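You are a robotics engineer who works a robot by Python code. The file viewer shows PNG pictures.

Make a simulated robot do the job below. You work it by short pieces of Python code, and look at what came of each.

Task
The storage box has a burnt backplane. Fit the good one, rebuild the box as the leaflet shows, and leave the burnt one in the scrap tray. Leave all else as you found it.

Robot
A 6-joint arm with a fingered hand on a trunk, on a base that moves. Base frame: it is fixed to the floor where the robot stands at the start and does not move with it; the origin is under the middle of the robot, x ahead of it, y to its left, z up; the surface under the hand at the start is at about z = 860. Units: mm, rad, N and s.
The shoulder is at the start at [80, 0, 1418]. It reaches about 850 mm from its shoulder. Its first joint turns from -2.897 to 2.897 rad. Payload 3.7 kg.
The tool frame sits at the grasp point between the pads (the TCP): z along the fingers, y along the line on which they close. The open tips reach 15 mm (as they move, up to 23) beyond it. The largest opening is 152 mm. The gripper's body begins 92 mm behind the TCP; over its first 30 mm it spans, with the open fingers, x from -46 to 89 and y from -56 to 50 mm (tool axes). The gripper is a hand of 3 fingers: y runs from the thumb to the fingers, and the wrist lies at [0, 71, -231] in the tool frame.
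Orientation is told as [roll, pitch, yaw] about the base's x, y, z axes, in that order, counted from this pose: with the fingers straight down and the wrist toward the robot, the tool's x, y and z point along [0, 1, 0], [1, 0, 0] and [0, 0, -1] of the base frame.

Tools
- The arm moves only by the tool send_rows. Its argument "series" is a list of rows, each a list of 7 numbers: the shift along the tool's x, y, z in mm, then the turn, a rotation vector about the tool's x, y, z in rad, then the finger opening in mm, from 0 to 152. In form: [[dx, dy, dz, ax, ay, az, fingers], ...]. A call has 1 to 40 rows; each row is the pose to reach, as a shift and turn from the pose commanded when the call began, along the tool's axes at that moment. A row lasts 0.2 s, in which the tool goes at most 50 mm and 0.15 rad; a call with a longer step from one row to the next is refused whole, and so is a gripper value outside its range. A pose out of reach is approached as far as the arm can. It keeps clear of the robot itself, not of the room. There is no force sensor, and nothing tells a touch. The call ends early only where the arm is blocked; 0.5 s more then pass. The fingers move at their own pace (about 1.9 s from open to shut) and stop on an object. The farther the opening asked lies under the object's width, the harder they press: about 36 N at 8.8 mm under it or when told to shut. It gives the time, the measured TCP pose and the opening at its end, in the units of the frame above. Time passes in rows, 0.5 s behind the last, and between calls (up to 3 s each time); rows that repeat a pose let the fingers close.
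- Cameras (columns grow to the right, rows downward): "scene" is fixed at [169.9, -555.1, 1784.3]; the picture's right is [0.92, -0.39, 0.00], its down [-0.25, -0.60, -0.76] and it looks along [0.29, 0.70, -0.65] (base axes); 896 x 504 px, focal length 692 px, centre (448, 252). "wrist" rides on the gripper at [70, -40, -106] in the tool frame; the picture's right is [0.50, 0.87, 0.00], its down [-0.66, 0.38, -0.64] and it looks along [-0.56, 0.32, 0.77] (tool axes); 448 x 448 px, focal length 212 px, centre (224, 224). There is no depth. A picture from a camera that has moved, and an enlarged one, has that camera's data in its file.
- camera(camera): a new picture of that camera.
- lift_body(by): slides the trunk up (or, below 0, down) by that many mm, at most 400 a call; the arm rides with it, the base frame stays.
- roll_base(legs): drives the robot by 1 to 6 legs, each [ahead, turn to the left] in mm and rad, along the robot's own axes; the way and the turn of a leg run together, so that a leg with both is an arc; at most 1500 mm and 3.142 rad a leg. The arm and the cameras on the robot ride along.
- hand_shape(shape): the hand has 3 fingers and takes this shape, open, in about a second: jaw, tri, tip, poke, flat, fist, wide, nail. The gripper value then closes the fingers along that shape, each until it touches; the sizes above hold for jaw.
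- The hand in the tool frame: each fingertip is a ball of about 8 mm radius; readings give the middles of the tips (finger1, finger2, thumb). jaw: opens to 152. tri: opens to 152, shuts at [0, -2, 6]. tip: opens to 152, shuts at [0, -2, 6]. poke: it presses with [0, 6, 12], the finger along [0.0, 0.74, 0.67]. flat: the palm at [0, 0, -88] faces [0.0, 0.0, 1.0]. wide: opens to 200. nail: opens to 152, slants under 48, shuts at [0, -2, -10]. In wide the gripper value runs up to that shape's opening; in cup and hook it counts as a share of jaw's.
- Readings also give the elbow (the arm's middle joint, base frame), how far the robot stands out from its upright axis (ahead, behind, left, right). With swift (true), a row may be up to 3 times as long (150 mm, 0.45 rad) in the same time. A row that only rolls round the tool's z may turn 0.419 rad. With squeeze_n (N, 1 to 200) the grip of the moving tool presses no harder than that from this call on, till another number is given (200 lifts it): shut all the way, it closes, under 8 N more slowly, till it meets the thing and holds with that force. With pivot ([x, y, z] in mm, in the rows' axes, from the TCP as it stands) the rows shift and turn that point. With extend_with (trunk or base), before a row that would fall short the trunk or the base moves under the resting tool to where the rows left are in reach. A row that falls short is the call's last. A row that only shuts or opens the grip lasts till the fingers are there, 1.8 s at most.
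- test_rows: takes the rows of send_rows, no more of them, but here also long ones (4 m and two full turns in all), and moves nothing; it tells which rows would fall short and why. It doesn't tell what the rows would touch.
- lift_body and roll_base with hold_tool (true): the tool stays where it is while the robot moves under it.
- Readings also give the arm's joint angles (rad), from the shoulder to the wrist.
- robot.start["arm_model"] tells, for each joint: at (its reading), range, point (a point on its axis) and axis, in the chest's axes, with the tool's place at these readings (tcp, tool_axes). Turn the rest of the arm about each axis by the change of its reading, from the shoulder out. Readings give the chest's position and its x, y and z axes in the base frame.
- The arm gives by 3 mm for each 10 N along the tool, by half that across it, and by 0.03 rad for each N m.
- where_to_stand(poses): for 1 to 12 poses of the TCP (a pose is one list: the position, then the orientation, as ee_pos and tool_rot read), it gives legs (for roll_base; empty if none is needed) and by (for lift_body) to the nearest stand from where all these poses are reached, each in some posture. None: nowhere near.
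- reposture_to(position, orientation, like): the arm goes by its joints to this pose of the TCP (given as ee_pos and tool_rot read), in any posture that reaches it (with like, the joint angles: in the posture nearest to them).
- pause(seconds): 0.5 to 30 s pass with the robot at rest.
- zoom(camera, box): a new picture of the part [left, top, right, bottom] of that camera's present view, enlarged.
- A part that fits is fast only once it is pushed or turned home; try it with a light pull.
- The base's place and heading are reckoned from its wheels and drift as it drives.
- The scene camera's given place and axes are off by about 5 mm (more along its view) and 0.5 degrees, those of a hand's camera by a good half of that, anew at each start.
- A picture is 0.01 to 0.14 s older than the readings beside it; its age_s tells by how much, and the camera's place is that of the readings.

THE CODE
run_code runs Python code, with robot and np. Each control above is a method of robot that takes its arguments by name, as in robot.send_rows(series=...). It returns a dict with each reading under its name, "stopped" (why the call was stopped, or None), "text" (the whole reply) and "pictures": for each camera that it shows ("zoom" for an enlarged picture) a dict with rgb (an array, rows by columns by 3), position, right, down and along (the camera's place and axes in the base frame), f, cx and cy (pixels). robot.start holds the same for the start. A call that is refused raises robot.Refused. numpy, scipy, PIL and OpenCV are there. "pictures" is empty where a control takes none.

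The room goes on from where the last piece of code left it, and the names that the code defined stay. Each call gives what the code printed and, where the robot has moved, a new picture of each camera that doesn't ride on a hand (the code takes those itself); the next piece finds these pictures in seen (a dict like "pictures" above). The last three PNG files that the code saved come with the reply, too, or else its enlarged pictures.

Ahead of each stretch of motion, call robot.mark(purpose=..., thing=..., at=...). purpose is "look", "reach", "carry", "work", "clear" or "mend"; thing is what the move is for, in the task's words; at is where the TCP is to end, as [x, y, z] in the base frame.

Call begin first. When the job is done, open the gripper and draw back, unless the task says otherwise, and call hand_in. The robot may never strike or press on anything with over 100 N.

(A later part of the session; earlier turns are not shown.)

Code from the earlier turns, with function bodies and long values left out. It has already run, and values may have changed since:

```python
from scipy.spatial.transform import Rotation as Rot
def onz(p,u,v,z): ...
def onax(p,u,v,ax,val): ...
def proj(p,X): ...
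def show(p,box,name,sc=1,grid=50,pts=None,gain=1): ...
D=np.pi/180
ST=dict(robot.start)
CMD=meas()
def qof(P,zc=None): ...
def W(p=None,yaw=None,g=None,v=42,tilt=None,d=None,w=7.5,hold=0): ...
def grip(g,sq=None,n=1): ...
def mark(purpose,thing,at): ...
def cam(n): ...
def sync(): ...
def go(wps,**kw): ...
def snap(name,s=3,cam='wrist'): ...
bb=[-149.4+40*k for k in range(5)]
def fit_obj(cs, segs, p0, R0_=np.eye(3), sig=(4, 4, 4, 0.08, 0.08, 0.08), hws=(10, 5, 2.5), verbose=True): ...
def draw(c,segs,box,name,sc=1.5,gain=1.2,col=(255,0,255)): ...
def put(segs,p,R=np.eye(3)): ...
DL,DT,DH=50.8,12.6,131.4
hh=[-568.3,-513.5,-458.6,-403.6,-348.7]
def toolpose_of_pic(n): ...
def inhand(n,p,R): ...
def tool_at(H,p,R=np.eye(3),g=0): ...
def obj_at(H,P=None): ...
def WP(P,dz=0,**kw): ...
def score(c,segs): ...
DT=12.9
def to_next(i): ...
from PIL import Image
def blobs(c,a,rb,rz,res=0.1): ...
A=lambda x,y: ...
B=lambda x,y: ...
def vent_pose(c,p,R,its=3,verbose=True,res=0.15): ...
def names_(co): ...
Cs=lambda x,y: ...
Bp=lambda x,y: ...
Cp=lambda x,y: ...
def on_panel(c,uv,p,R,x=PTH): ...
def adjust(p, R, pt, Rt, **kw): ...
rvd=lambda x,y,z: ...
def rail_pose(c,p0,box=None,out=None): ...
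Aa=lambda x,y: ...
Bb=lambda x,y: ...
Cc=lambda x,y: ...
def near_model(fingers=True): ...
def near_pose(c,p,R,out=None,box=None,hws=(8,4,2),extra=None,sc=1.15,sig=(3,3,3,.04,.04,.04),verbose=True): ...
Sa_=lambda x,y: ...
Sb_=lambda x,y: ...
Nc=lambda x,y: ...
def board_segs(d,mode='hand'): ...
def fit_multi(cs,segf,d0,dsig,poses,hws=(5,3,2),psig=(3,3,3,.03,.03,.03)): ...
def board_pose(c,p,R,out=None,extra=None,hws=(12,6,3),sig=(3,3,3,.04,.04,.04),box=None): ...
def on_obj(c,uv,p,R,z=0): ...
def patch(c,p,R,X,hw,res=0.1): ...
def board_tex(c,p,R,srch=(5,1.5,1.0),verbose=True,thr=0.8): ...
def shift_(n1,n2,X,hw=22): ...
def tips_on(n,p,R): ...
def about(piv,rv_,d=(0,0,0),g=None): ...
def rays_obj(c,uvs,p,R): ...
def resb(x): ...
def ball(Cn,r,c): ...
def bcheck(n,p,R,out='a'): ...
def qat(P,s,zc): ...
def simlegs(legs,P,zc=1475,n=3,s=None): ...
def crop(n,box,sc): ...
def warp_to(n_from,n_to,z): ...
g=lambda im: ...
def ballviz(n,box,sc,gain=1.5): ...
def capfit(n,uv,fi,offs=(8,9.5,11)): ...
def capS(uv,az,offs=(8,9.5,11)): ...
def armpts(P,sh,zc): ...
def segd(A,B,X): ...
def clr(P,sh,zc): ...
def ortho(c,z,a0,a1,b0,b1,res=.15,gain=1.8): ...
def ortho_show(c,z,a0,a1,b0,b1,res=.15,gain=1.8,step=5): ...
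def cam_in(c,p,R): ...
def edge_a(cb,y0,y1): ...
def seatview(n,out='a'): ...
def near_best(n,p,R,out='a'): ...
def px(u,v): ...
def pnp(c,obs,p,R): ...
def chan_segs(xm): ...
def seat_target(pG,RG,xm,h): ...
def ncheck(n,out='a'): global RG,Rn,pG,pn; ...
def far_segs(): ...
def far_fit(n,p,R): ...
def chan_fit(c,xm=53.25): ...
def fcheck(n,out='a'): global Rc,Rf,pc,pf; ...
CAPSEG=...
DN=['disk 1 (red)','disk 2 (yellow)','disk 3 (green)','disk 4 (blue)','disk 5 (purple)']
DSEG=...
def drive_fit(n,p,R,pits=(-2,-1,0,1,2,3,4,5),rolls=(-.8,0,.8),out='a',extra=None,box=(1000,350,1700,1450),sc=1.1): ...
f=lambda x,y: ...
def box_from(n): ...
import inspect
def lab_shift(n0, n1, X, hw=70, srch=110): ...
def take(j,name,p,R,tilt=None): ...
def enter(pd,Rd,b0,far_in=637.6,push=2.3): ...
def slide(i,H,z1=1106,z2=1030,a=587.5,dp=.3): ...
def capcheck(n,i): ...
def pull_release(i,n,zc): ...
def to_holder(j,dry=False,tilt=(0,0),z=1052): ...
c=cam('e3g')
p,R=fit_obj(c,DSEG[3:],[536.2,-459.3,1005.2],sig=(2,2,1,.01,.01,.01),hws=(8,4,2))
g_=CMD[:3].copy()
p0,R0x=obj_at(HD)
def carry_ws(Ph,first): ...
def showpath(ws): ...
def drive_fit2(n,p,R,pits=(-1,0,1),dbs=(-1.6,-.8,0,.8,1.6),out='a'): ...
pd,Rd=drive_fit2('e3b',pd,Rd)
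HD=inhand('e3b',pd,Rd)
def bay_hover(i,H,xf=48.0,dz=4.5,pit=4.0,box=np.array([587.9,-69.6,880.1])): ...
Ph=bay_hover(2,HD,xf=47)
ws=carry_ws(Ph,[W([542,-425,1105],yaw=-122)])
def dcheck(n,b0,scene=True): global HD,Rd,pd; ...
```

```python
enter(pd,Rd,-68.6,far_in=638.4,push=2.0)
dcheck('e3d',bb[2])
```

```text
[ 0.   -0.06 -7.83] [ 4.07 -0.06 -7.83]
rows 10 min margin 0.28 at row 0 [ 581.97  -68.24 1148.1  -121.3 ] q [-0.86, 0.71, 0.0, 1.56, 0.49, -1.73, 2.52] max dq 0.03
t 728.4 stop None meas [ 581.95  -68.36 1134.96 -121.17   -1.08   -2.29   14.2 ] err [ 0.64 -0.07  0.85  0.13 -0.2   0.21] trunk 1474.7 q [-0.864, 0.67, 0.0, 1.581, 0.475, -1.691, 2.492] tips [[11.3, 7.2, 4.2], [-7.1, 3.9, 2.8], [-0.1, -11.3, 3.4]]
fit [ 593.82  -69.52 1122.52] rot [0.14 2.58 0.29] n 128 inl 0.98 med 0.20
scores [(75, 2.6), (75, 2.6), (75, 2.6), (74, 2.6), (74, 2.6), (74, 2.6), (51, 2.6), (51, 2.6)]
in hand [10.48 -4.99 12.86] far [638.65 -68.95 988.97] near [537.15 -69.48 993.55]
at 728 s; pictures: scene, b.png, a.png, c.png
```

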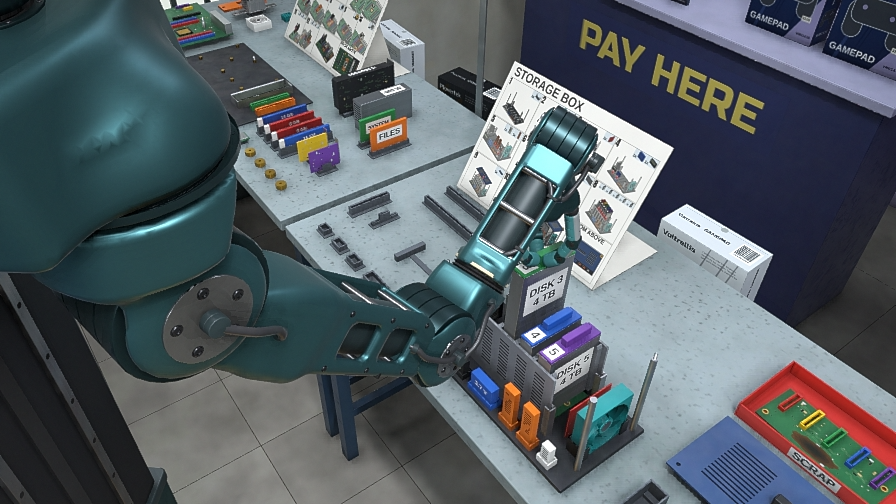

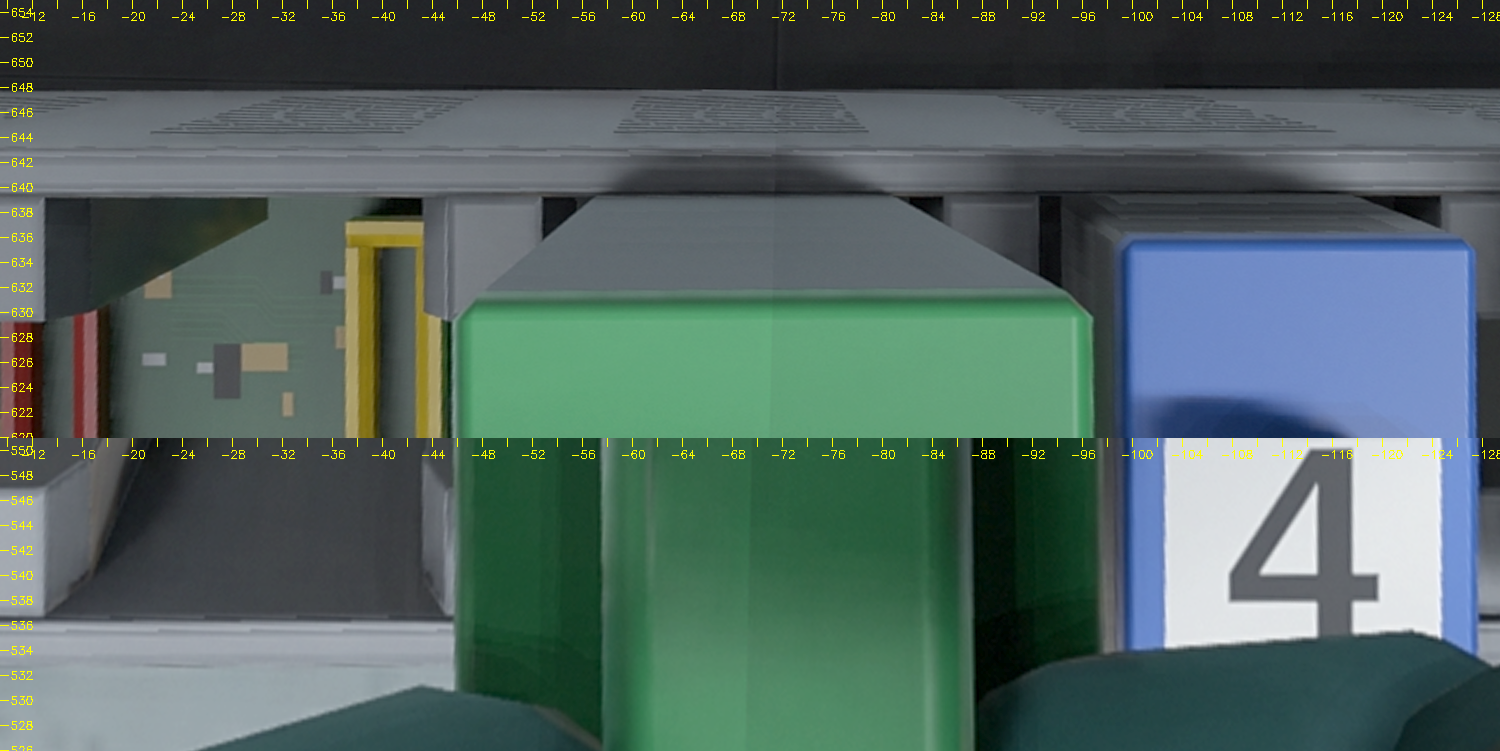

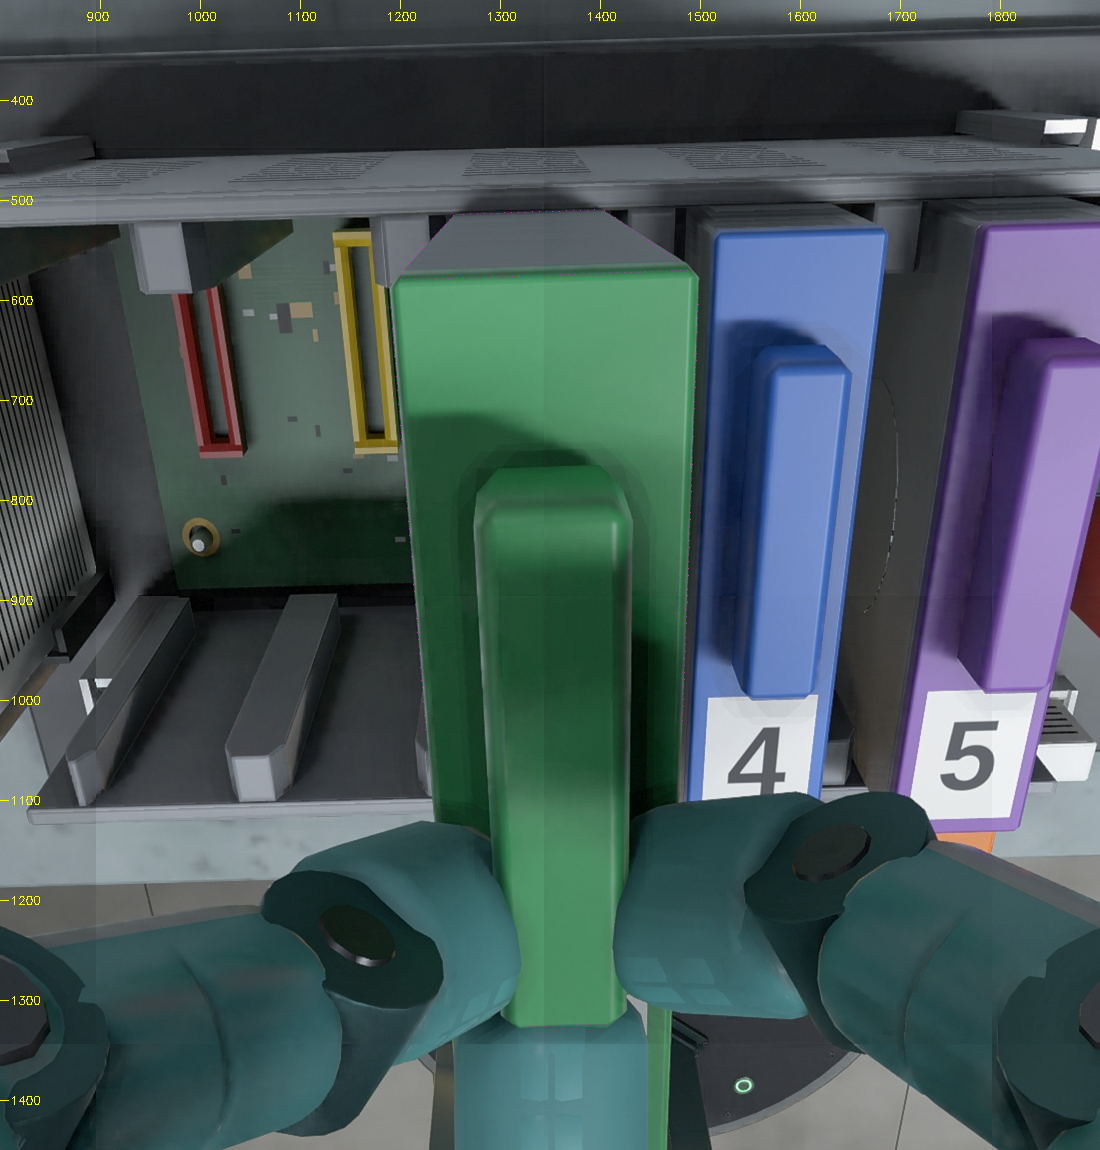

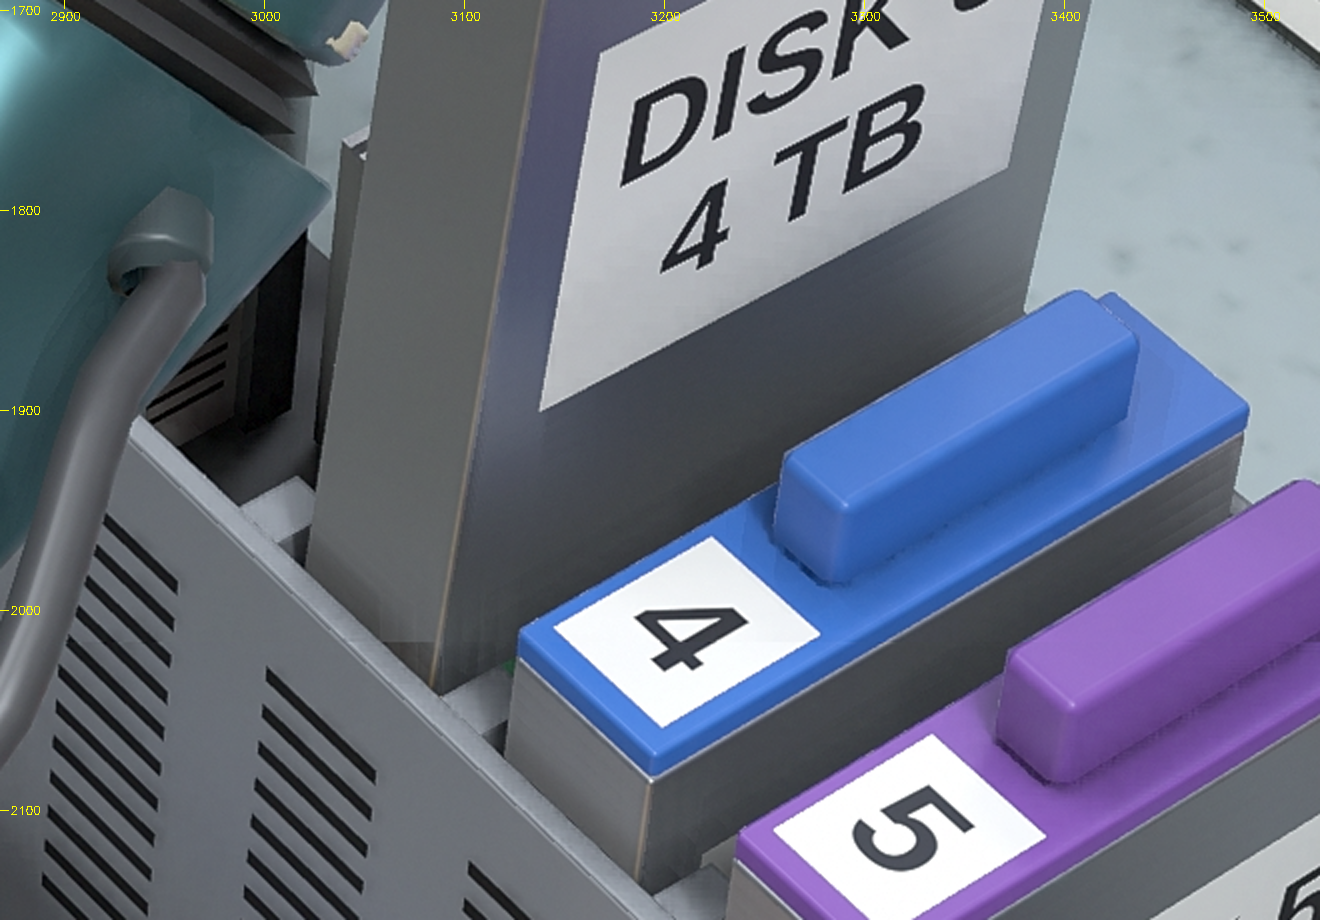

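```python
def capcheck(n,i):
    snap(n,6);c=cam(n);x,Rt_=toolpose_of_pic(n);p=x+Rt_@HD[0];R=Rt_@HD[1];p,R=fit_obj(c,DSEG[3:],p,R,sig=(2,2,2,.02,.02,.02),hws=(6,3,2))
    best=[]
    for db in (-1.6,-.8,0,.8,1.6):
        for da in (-1,0,1):
            pp,RR=fit_obj(c,CAPSEG,[587.3+da,bb[i-1]+db,1020.6],sig=(2,2,.7,1e-3,1e-3,.005),hws=(6,3,2),verbose=False);best.append((score(c,put(CAPSEG[:3],pp,RR)),pp,RR))
    s,pp,RR=max(best,key=lambda r:r[0]);print('neighbour',pp,'rel',p-pp)
    draw(c,np.vstack([put(DSEG[3:],p,R),put(CAPSEG,pp,RR)]),(900,350,2000,1450),'a',sc=1.0,gain=1.3)
    m=snap('S'+n,6,'scene');u=proj(cam('S'+n),[588,bb[i],1010]);show(m,(u[0]-330,u[1]-220,u[0]+330,u[1]+240),'c',sc=2,grid=100,gain=1.3)
    return p,R,p-pp
def seat(i,n):
    slide(i,HD);p,R,rel=capcheck(n+'e',i)
    assert abs(rel[0])<2 and abs(rel[1]-40)<1.6 and 7<rel[2]<12,rel
    mark('work',DN[4-i],[CMD[0],CMD[1],CMD[2]-9.3]);P0=CMD.copy();d=np.array([-.4-rel[0],40-rel[1],0])*.7
    go([W(P0[:3]+d+[0,0,-3],v=2.5),W(P0[:3]+d+[0,0,-rel[2]-8],v=2.5,hold=1)],smooth=.6)
    p,R,rel2=capcheck(n+'f',i);lab_shift('S'+n+'e','S'+n+'f',[540,bb[i]-11,1029],hw=22)
    return P0[2]-rel[2]
zc=seat(2,'e3');print(zc)
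```

```text
[ 575.64  -67.92 1117.94 -121.43   -1.23   -4.22    0.  ] [ 574.98  -67.92 1041.88 -121.43   -1.23   -4.52    0.  ]
rows 11 min margin 0.33 at row 0 [ 580.42  -68.23 1131.55 -121.32] q [-0.86, 0.65, 0.0, 1.59, 0.47, -1.68, 2.49] max dq 0.04
t 731.1 stop None meas [ 574.21  -66.87 1040.61 -121.29   -1.14   -4.45   14.1 ] err [-0.77  1.05 -1.26  0.14  0.09  0.07] trunk 1474.7 q [-0.874, 0.508, 0.0, 1.489, 0.463, -1.429, 2.367] tips [[11.3, 7.2, 4.2], [-6.8, 3.6, 4.5], [-0.1, -11.3, 3.4]]
fit [ 586.9   -68.16 1028.75] rot [ 0.05  0.53 -0.01] n 86 inl 0.92 med 0.08
neighbour [ 585.87 -108.89 1019.12] rel [ 1.03 40.73  9.63]
rows 9 min margin 0.58 at row 0 [ 574.45  -68.19 1040.29 -121.43] q [-0.87, 0.51, 0.0, 1.49, 0.46, -1.43, 2.37] max dq 0.01
t 733.4 stop None meas [ 573.73  -67.5  1033.19 -121.22   -1.01   -5.13   14.2 ] err [-0.25  0.93  8.94  0.21  0.22 -0.61] trunk 1474.9 q [-0.873, 0.497, 0.0, 1.471, 0.466, -1.395, 2.346] tips [[11.3, 7.2, 4.2], [-6.8, 3.6, 4.5], [-0.1, -11.3, 3.4]]
fit [ 586.55  -69.04 1021.9 ] rot [0.25 0.16 0.21] n 86 inl 0.94 med 0.12
neighbour [ 585.9  -109.77 1019.42] rel [ 0.64 40.73  2.48]
px [ 0.1 23.9] da,dz [ 0.97 -9.2 ] corr 0.99
1032.2504533310928
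at 733 s; pictures: scene, a.png, c.png
```

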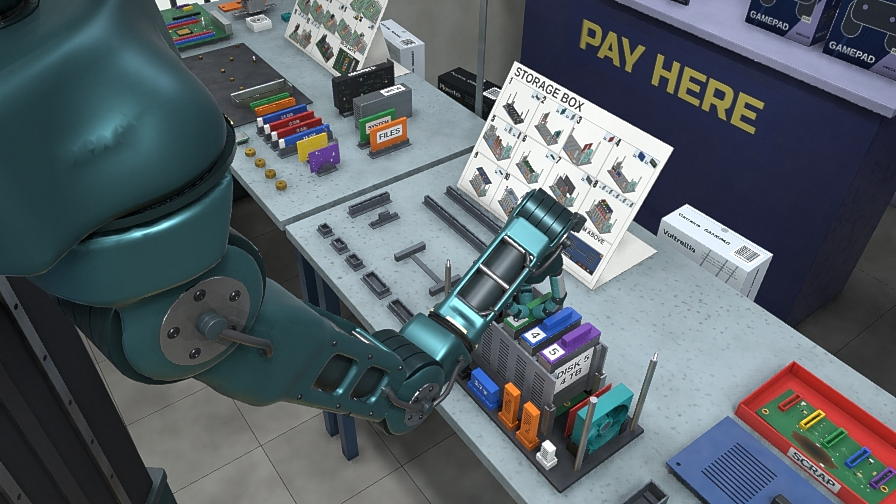

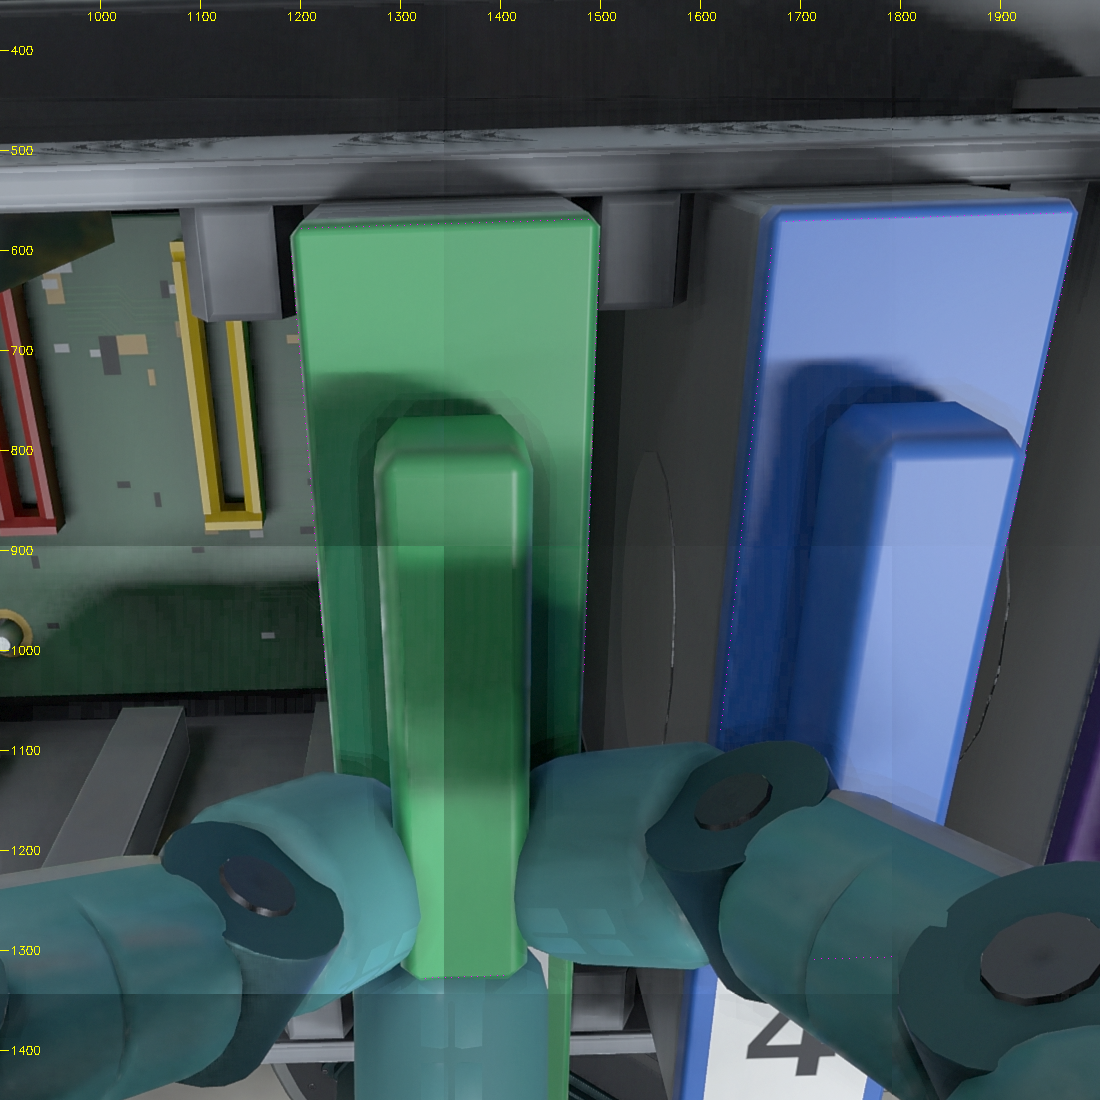

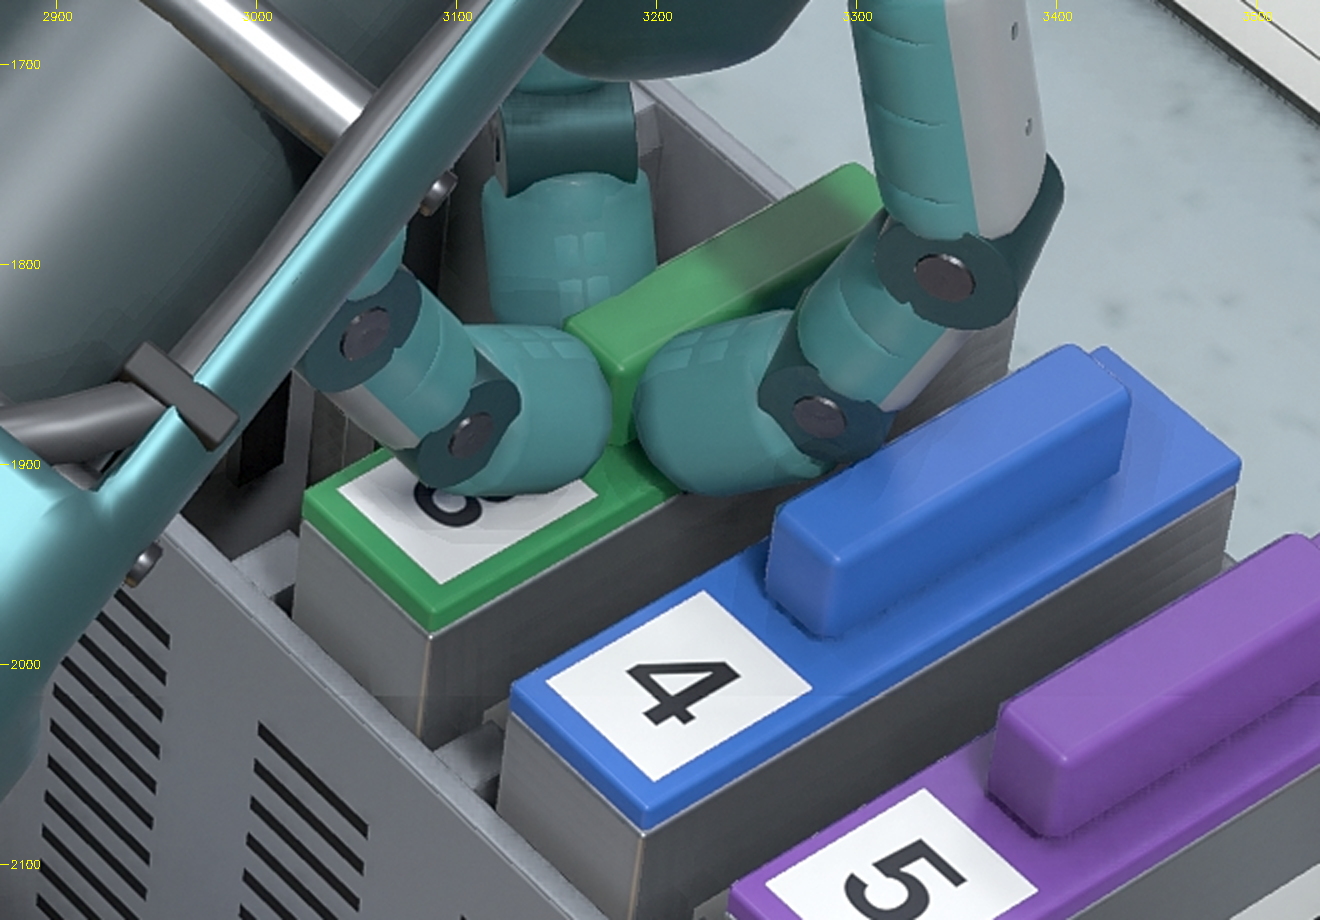

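```python
c=cam('Se3f');u=proj(c,[588,bb[2],1010]);o=np.array([int(u[0]-330),int(u[1]-220)])
for q,b in (((430,633),bb[2]-12.9),((644,830),bb[1]-12.9)):
    px=o+np.array(q)/2;print(onax(c,px,1,b) if True else None)
sync();print(CMD)
for j in (1,0):
    for zc_ in (1474,1440,1413):
        print(j,zc_,[round(qof(np.array([532,hh[j],z,-120,0,t,0]),zc_)[1],2) for z,t in ((1068,0),(1052,0),(1019,0),(1019,-2.6),(1064,-2.6))])
```

```text
Traceback (most recent call last):
  File "code247", line 3, in <module>
    px=o+np.array(q)/2;print(onax(c,px,1,b) if True else None)
                             ~~~~^^^^^^^^^^
TypeError: onax() missing 1 required positional argument: 'val'
at 733 s; pictures: none, as the robot has not moved
```

```python
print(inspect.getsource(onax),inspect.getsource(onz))
for q,b in (((430,633),bb[2]-12.9),((644,830),bb[1]-12.9)):
    px=o+np.array(q)/2;print(onax(c,px[0],px[1],1,b))
sync();print(CMD)
for j in (1,0):
    for zc_ in (1474,1440,1413):
        print(j,zc_,[round(qof(np.array([532,hh[j],z,-120,0,t,0]),zc_)[1],2) for z,t in ((1068,0),(1052,0),(1019,0),(1019,-2.6),(1064,-2.6))])
```

```text
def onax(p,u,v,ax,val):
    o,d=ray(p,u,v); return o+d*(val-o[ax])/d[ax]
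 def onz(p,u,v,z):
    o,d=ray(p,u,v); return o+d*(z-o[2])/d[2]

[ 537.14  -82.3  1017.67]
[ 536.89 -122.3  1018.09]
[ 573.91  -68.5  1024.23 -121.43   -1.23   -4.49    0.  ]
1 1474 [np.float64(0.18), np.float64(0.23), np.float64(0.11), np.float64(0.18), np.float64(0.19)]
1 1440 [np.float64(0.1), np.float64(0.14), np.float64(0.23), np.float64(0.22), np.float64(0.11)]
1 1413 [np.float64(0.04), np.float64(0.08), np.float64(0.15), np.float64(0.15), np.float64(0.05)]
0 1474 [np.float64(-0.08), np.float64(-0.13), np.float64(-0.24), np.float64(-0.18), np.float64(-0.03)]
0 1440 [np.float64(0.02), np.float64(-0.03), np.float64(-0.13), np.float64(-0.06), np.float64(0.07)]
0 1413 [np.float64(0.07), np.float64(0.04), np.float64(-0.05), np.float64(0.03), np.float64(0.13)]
at 733 s; pictures: scene
```

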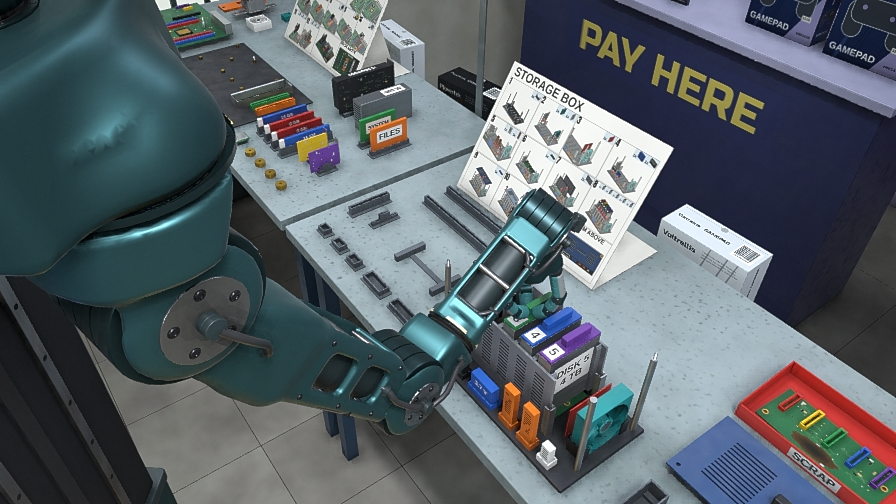

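```python
pull_release(2,'e3f',1032.7)
to_holder(1)
def capfit(n,j,b0=None):
    snap(n,6);c=cam(n);best=[]
    for db in (-2,-1,0,1,2):
        for da in (-1,0,1):
            pp,RR=fit_obj(c,CAPSEG,[536.4+da,(hh[j]-.6 if b0 is None else b0)+db,1005.3],sig=(2,2,.5,1e-3,1e-3,.01),hws=(6,3,2),verbose=False);best.append((score(c,put(CAPSEG,pp,RR)),pp,RR))
    s,p,R=max(best,key=lambda r:r[0]);print(p,Rot.from_matrix(R).as_rotvec()/D,'tcp',toolpose_of_pic(n)[0])
    draw(c,put(CAPSEG,p,R),(1000,350,1700,1650),'a',sc=1,gain=1.3);return p,R
p,R=capfit('e2a',1)
m=snap('Se2a',6,'scene');u=proj(cam('Se2a'),[588,bb[1],1010]);show(m,(u[0]-430,u[1]-320,u[0]+330,u[1]+240),'c',sc=1.6,grid=100,gain=1.3)
```

```text
rows 5 min margin 0.60 at row 3 [ 573.91  -68.5  1035.   -121.43] q [-0.87, 0.51, 0.0, 1.46, 0.46, -1.41, 2.35] max dq 0.01
t 734.9 stop None meas [ 574.37  -68.18 1033.87 -121.26   -1.23   -4.3    14.1 ] err [ 0.46  0.31 -1.13  0.17 -0.    0.19] trunk 1475.5 q [-0.871, 0.499, 0.0, 1.478, 0.464, -1.414, 2.356] tips [[11.3, 7.2, 4.2], [-6.8, 3.6, 4.5], [-0.1, -11.3, 3.4]]
px [-0.  0.] da,dz [-0.  0.] corr 1.00
rows 5 min margin 0.60 at row 0 [ 573.91  -68.5  1034.45 -121.43] q [-0.87, 0.5, 0.0, 1.48, 0.46, -1.41, 2.36] max dq 0.00
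t 737.2 stop None meas [ 574.07  -67.56 1036.28 -121.24   -1.13   -4.72   26.3 ] err [ 0.16  0.93  2.78  0.19  0.1  -0.23] trunk 1474.5 q [-0.871, 0.501, 0.0, 1.48, 0.464, -1.412, 2.354] tips [[18.7, 11.3, 5.7], [-17.8, 10.1, 4.7], [-0.6, -20.7, 5.6]]
rows 16 min margin 0.10 at row 10 [ 543.07 -372.22 1084.12 -120.  ] q [-0.19, 0.65, 0.0, 1.41, 0.75, -1.91, 1.93] max dq 0.17
t 740.9 stop None meas [ 531.75 -513.12 1052.41 -119.75   -0.03   -0.21   26.  ] err [-0.25  0.38  0.41  0.25 -0.03 -0.21] trunk 1474.5 q [0.045, 0.885, 0.0, 0.813, 0.705, -1.789, 1.504] tips [[18.7, 11.3, 5.7], [-18.5, 11.0, 5.7], [-0.6, -20.7, 5.6]]
[ 536.67 -513.72 1006.1 ] [-0.   -0.01  0.02] tcp [ 531.55 -513.17 1052.66]
at 741 s; pictures: scene, a.png, c.png
```

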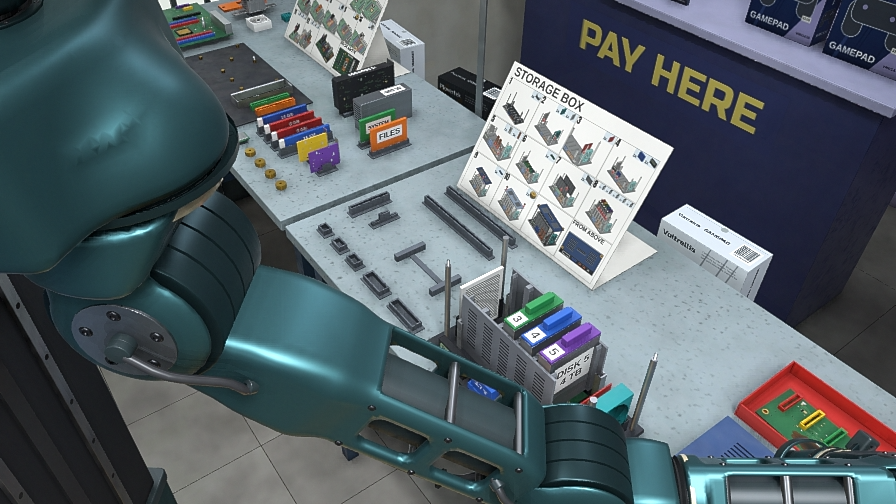

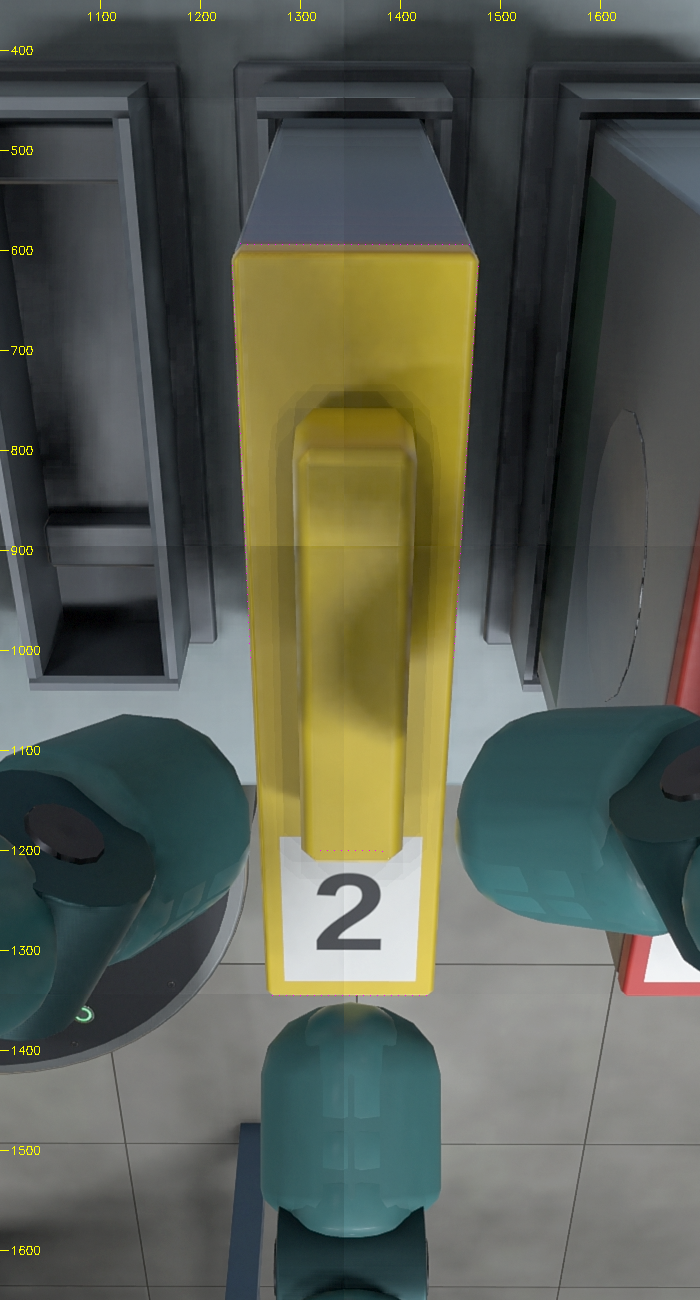

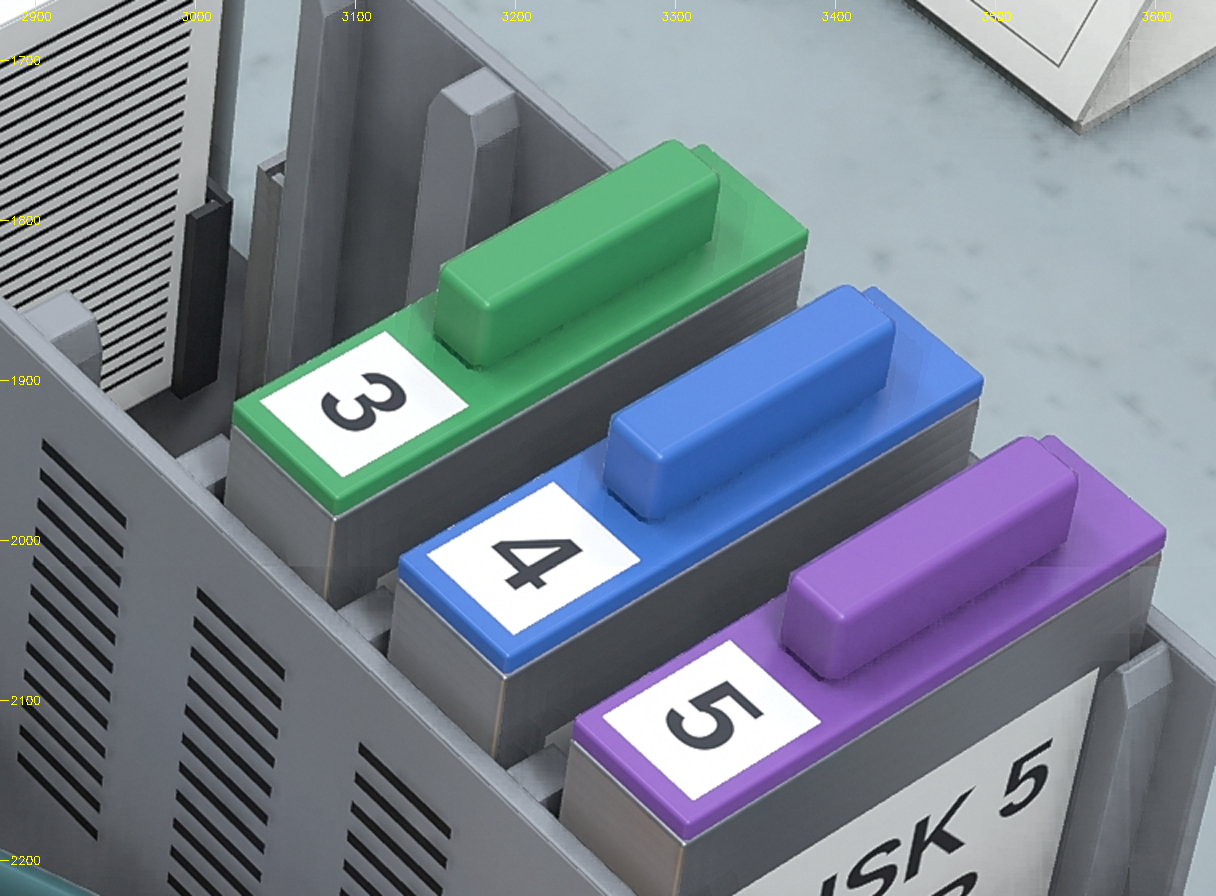

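```python
def take(j,name,p,R,tilt=None):
    x,_=toolpose_of_pic(name);tgt=p+R@[-5.7,0,15.0];g_=CMD[:3]+tgt-x;yaw=-120+Rot.from_matrix(R).as_rotvec()[2]/D
    print('grip at',g_)
    go([W(g_+[0,0,17],yaw=yaw,v=8),W(g_+[0,0,4],v=8),W(g_,v=4)],smooth=1)
    grip(0,36,n=4)
    rr=np.linalg.norm(np.array(ST['fingertips'])[:,:2],axis=1);print(rr);assert rr.min()>7 and rr.max()<18 and rr.sum()>30,rr
    mark('carry',DN[j],[576,bb[4-j],1034])
    go([W(g_+[0,0,8],v=4),W(g_+[0,0,44],v=10)],smooth=1)
    return g_
sync();print(CMD)
g_=take(1,'e2a',p+[-.3,0,-.4],R)
snap('e2b',6);x,Rt_=toolpose_of_pic('e2b');pd,Rd=drive_fit2('e2b',x+Rt_@HD[0],Rt_@HD[1],pits=(-3,-2,-1,0,1),dbs=(-1,0,1));HD=inhand('e2b',pd,Rd);print(HD[0],Rot.from_matrix(Rd).as_rotvec()/D, pd-x)
sync();Ph=bay_hover(3,HD,xf=47);print(Ph,CMD)
ws=carry_ws(Ph,[W([542,-470,1100],yaw=-122)]);showpath(ws)
```

```text
[ 531.9  -513.38 1051.9  -120.     -0.01   -0.01   27.  ]
grip at [ 531.01 -513.94 1019.93]
rows 6 min margin 0.13 at row 5 [ 531.01 -513.94 1019.93 -119.98] q [0.05, 0.9, 0.0, 0.65, 0.69, -1.68, 1.41] max dq 0.04
t 742.3 stop None meas [ 530.69 -513.09 1020.68 -119.92   -0.09   -0.17   26.  ] err [-0.33  0.85  0.75  0.06 -0.08 -0.16] trunk 1474.5 q [0.047, 0.892, 0.0, 0.677, 0.689, -1.689, 1.421] tips [[18.7, 11.3, 5.7], [-18.5, 11.0, 5.7], [-0.6, -20.7, 5.6]]
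t 744.4 stop None meas [ 531.04 -513.53 1019.6  -119.85    0.01   -0.1    15.2 ] err [ 0.03  0.41 -0.33  0.13  0.02 -0.09] trunk 1474.5 q [0.047, 0.897, 0.0, 0.66, 0.689, -1.682, 1.414] tips [[11.7, 7.0, 4.9], [-12.0, 6.8, 5.0], [0.0, -12.3, 5.3]]
[13.63 13.79 12.3 ]
rows 7 min margin 0.13 at row 0 [ 531.01 -513.94 1021.8  -119.98] q [0.05, 0.9, 0.0, 0.66, 0.69, -1.68, 1.42] max dq 0.04
t 746.3 stop None meas [ 530.48 -514.75 1064.1  -119.86    0.04   -0.08   15.  ] err [-0.54 -0.81  0.17  0.12  0.05 -0.07] trunk 1474.4 q [0.049, 0.883, 0.0, 0.862, 0.712, -1.827, 1.536] tips [[11.7, 7.0, 4.9], [-10.8, 5.4, 4.2], [0.0, -12.3, 5.3]]
fit [ 542.68 -515.32 1051.13] rot [0.63 2.18 0.02] n 78 inl 0.81 med 0.19
scores [(39, 2.2), (38, 2.2), (36, 3.8), (36, 2.2), (35, 3.8), (33, 4.3), (31, 1.8), (31, 4.4)]
[10.85 -5.63 13.1 ] [0.63 2.18 0.02] [ 12.22  -0.52 -13.09]
[ 581.6   -28.94 1150.69 -119.86   -0.61    1.79    0.  ] [ 531.   -513.95 1063.89 -119.97   -0.01   -0.      0.  ]
rows 18 min margin 0.04 at row 6 [ 571.52 -300.19 1196.11 -132.26] q [-0.37, 0.78, 0.0, 1.63, 0.68, -1.97, 2.42] max dq 0.17
every row is in reach
fingertips at the last pose, as now bent (base frame): [[578.0, 103.0, 1146.0], [556.0, 111.0, 1147.0], [572.0, 126.0, 1146.0]]
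[ 533.5 -503.8 1072.2 -120.4   -0.    -0. ] lowest 925.7 b -516.4 -489.6 a 489.8 591.6 0.16
[ 540.2 -475.9 1094.2 -121.8   -0.    -0. ] lowest 947.7 b -489.9 -460.7 a 496.2 598.6 0.11
[ 547.  -442.  1116.7 -123.8   -0.    -0. ] lowest 970.2 b -458.0 -425.2 a 502.7 605.7 0.08
[ 553.3 -406.8 1137.6 -126.1   -0.    -0. ] lowest 991.1 b -425.1 -388.4 a 508.6 612.4 0.06
[ 559.5 -371.7 1158.5 -128.4   -0.    -0. ] lowest 1012.0 b -392.3 -351.7 a 514.6 618.9 0.05
[ 565.8 -336.6 1179.4 -130.7   -0.    -0. ] lowest 1032.9 b -359.4 -314.9 a 520.7 625.3 0.04
[ 571.5 -300.2 1196.1 -132.3   -0.    -0. ] lowest 1049.6 b -324.4 -277.4 a 526.3 631.1 0.04
[ 575.7 -260.3 1201.8 -131.8   -0.     0. ] lowest 1055.3 b -284.0 -237.9 a 530.5 635.2 0.05
[ 578.2 -219.1 1202.7 -130.5   -0.     0.1] lowest 1056.1 b -241.7 -197.6 a 532.8 637.4 0.06
[ 579.3 -177.8 1202.3 -129.3   -0.1    0.3] lowest 1055.6 b -199.3 -157.4 a 533.5 637.8 0.08
[ 580.2 -136.4 1201.8 -128.    -0.2    0.5] lowest 1054.9 b -157.0 -117.1 a 533.9 638.1 0.11
[ 581.   -95.1 1201.2 -126.7   -0.3    0.8] lowest 1054.1 b -114.6 -76.9 a 534.4 638.2 0.15
[ 581.5  -55.2 1198.  -124.5   -0.4    1.3] lowest 1050.4 b -73.0 -39.1 a 533.9 637.0 0.19
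[ 581.6  -33.  1186.  -121.9   -0.6    1.8] lowest 1037.9 b -48.5 -19.2 a 533.2 635.4 0.23
[ 581.6  -29.4 1170.  -120.2   -0.6    1.8] lowest 1021.9 b -43.4 -16.9 a 533.5 635.0 0.26
[ 581.6  -28.9 1160.1 -119.9   -0.6    1.8] lowest 1012.0 b -42.5 -16.7 a 533.5 634.9 0.28
[ 581.6  -28.9 1153.2 -119.9   -0.6    1.8] lowest 1005.1 b -42.5 -16.7 a 533.5 634.9 0.3
[ 581.6  -28.9 1150.7 -119.9   -0.6    1.8] lowest 1002.6 b -42.5 -16.7 a 533.5 634.9 0.31
at 746 s; pictures: scene, a.png
```

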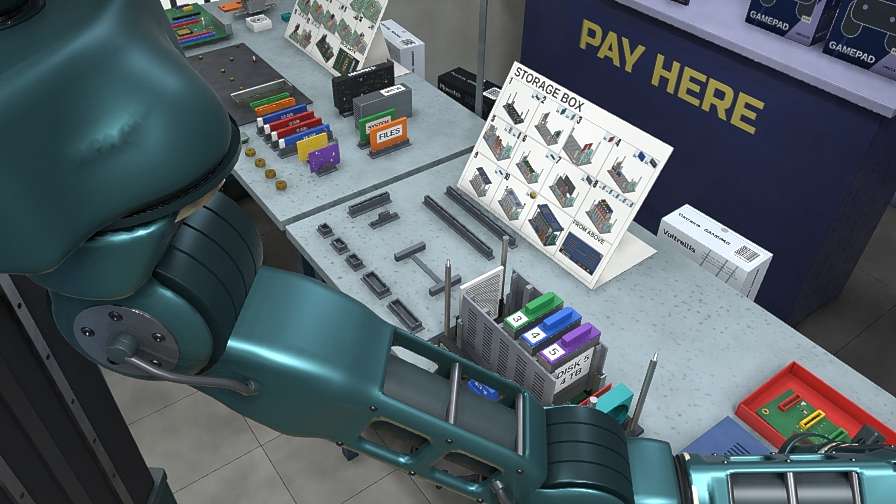

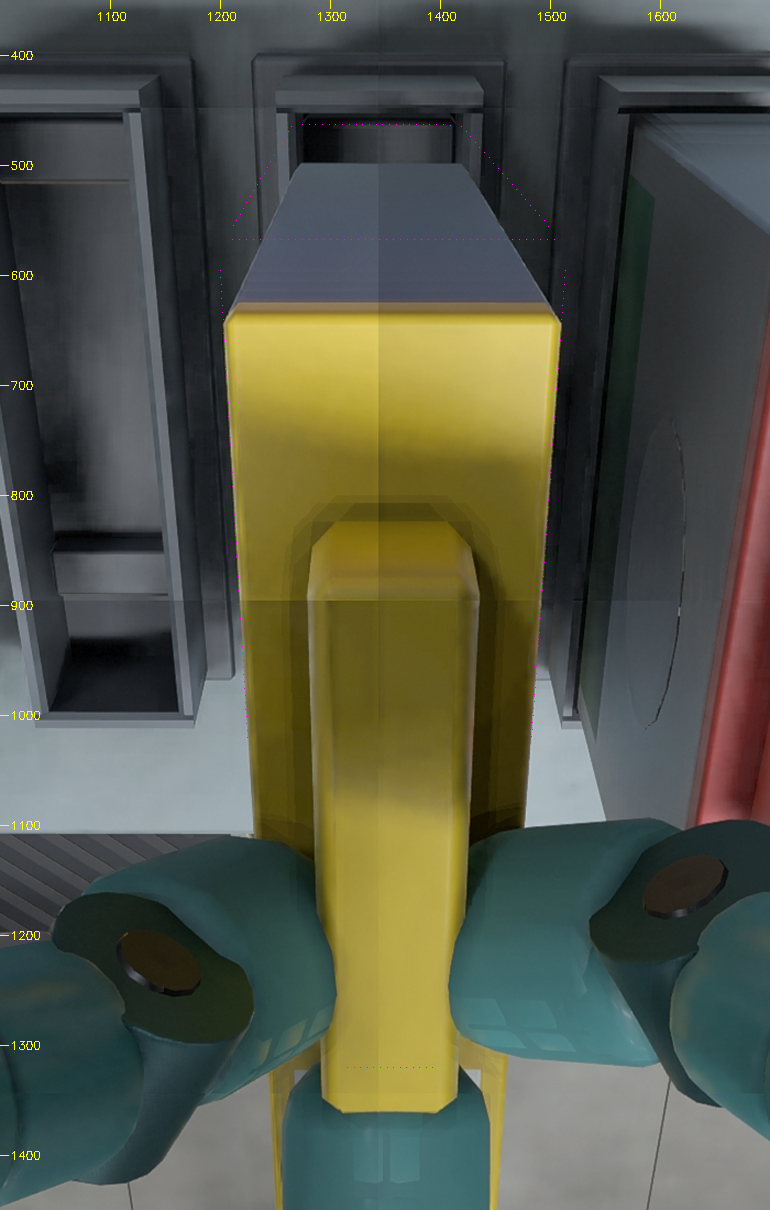

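```python
def drive_fit3(n,p,R,das=(-6,-4.5,-3,-1.5,0,1.5),pits=(-2,-1,0,1,2),out='a'):
    c=cam(n);res=[];piv=p+R@[-5,0,9]
    for pt in pits:
        for da in das:
            dR=rvd(0,pt,0);p0=piv+dR@(p-piv)+[da,0,0];R0_=dR@R
            try: p_,R_=fit_obj(c,DSEG,p0,R0_,sig=(2,2,1,.03,.03,.02),hws=(9,4,2),verbose=False)
            except Exception: continue
            res.append((score(c,put(DSEG[:3],p_,R_))+.5*score(c,put(DSEG[3:],p_,R_)),p_,R_))
    res.sort(key=lambda r:-r[0]);s,p,R=res[0]
    return drive_fit2(n,p,R,pits=(-.7,0,.7),dbs=(-.8,0,.8),out=out)
pd,Rd=drive_fit3('e2b',pd-[0,0,.6],Rd);HD=inhand('e2b',pd,Rd);print(pd-x)
Ph=bay_hover(3,HD,xf=47);print(Ph,CMD)
ws=carry_ws(Ph,[W([542,-470,1100],yaw=-122)]);showpath(ws)
```

```text
fit [ 537.84 -515.3  1051.65] rot [0.36 2.13 0.03] n 141 inl 0.84 med 0.25
scores [(76, 2.1), (76, 2.1), (76, 2.1), (75, 2.1), (75, 2.1), (75, 2.1), (75, 2.1), (75, 2.1)]
[  7.37  -0.49 -12.58]
[ 586.43  -29.02 1150.03 -119.87   -0.34    1.84    0.  ] [ 531.   -513.95 1063.89 -119.97   -0.01   -0.      0.  ]
rows 18 min margin 0.04 at row 6 [ 571.58 -299.68 1196.25 -132.26] q [-0.37, 0.78, 0.0, 1.63, 0.68, -1.97, 2.43] max dq 0.17
every row is in reach
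fingertips at the last pose, as now bent (base frame): [[582.0, 104.0, 1145.0], [561.0, 112.0, 1147.0], [576.0, 127.0, 1145.0]]
[ 533.5 -503.8 1072.2 -120.4   -0.    -0. ] lowest 926.4 b -517.0 -490.2 a 485.1 586.9 0.16
[ 540.2 -475.8 1094.3 -121.8   -0.    -0. ] lowest 948.4 b -490.2 -461.0 a 491.5 593.8 0.11
[ 547.  -441.8 1116.8 -123.8   -0.    -0. ] lowest 970.9 b -458.1 -425.3 a 497.9 601.0 0.08
[ 553.3 -406.6 1137.7 -126.2   -0.    -0. ] lowest 991.9 b -425.0 -388.3 a 503.9 607.6 0.06
[ 559.6 -371.4 1158.7 -128.5   -0.    -0. ] lowest 1012.8 b -391.9 -351.2 a 509.9 614.2 0.05
[ 565.9 -336.2 1179.6 -130.8   -0.    -0. ] lowest 1033.8 b -358.7 -314.2 a 516.0 620.6 0.04
[ 571.6 -299.7 1196.3 -132.3   -0.    -0. ] lowest 1050.4 b -323.4 -276.5 a 521.7 626.4 0.04
[ 575.8 -259.7 1201.9 -131.7   -0.     0. ] lowest 1056.0 b -283.0 -236.9 a 525.8 630.5 0.05
[ 578.8 -218.4 1202.7 -130.5   -0.     0.1] lowest 1056.7 b -240.6 -196.6 a 528.7 633.2 0.06
[ 581.  -177.  1202.3 -129.2   -0.1    0.3] lowest 1056.2 b -198.3 -156.3 a 530.4 634.8 0.09
[ 583.1 -135.6 1201.8 -128.    -0.1    0.6] lowest 1055.5 b -155.9 -116.1 a 532.1 636.2 0.12
[ 585.2  -94.3 1201.2 -126.7   -0.1    0.8] lowest 1054.6 b -113.5 -75.9 a 533.7 637.5 0.16
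[ 586.3  -54.5 1197.8 -124.5   -0.2    1.4] lowest 1050.8 b -72.0 -38.1 a 533.8 636.9 0.2
[ 586.4  -32.9 1185.5 -121.8   -0.3    1.8] lowest 1038.1 b -48.1 -18.9 a 533.2 635.4 0.24
[ 586.4  -29.5 1169.4 -120.2   -0.3    1.8] lowest 1022.0 b -43.3 -16.9 a 533.5 635.0 0.28
[ 586.4  -29.  1159.5 -119.9   -0.3    1.8] lowest 1012.1 b -42.5 -16.7 a 533.5 634.9 0.3
[ 586.4  -29.  1152.6 -119.9   -0.3    1.8] lowest 1005.2 b -42.5 -16.7 a 533.5 634.9 0.31
[ 586.4  -29.  1150.  -119.9   -0.3    1.8] lowest 1002.6 b -42.5 -16.7 a 533.5 634.9 0.32
at 746 s; pictures: scene, a.png
```

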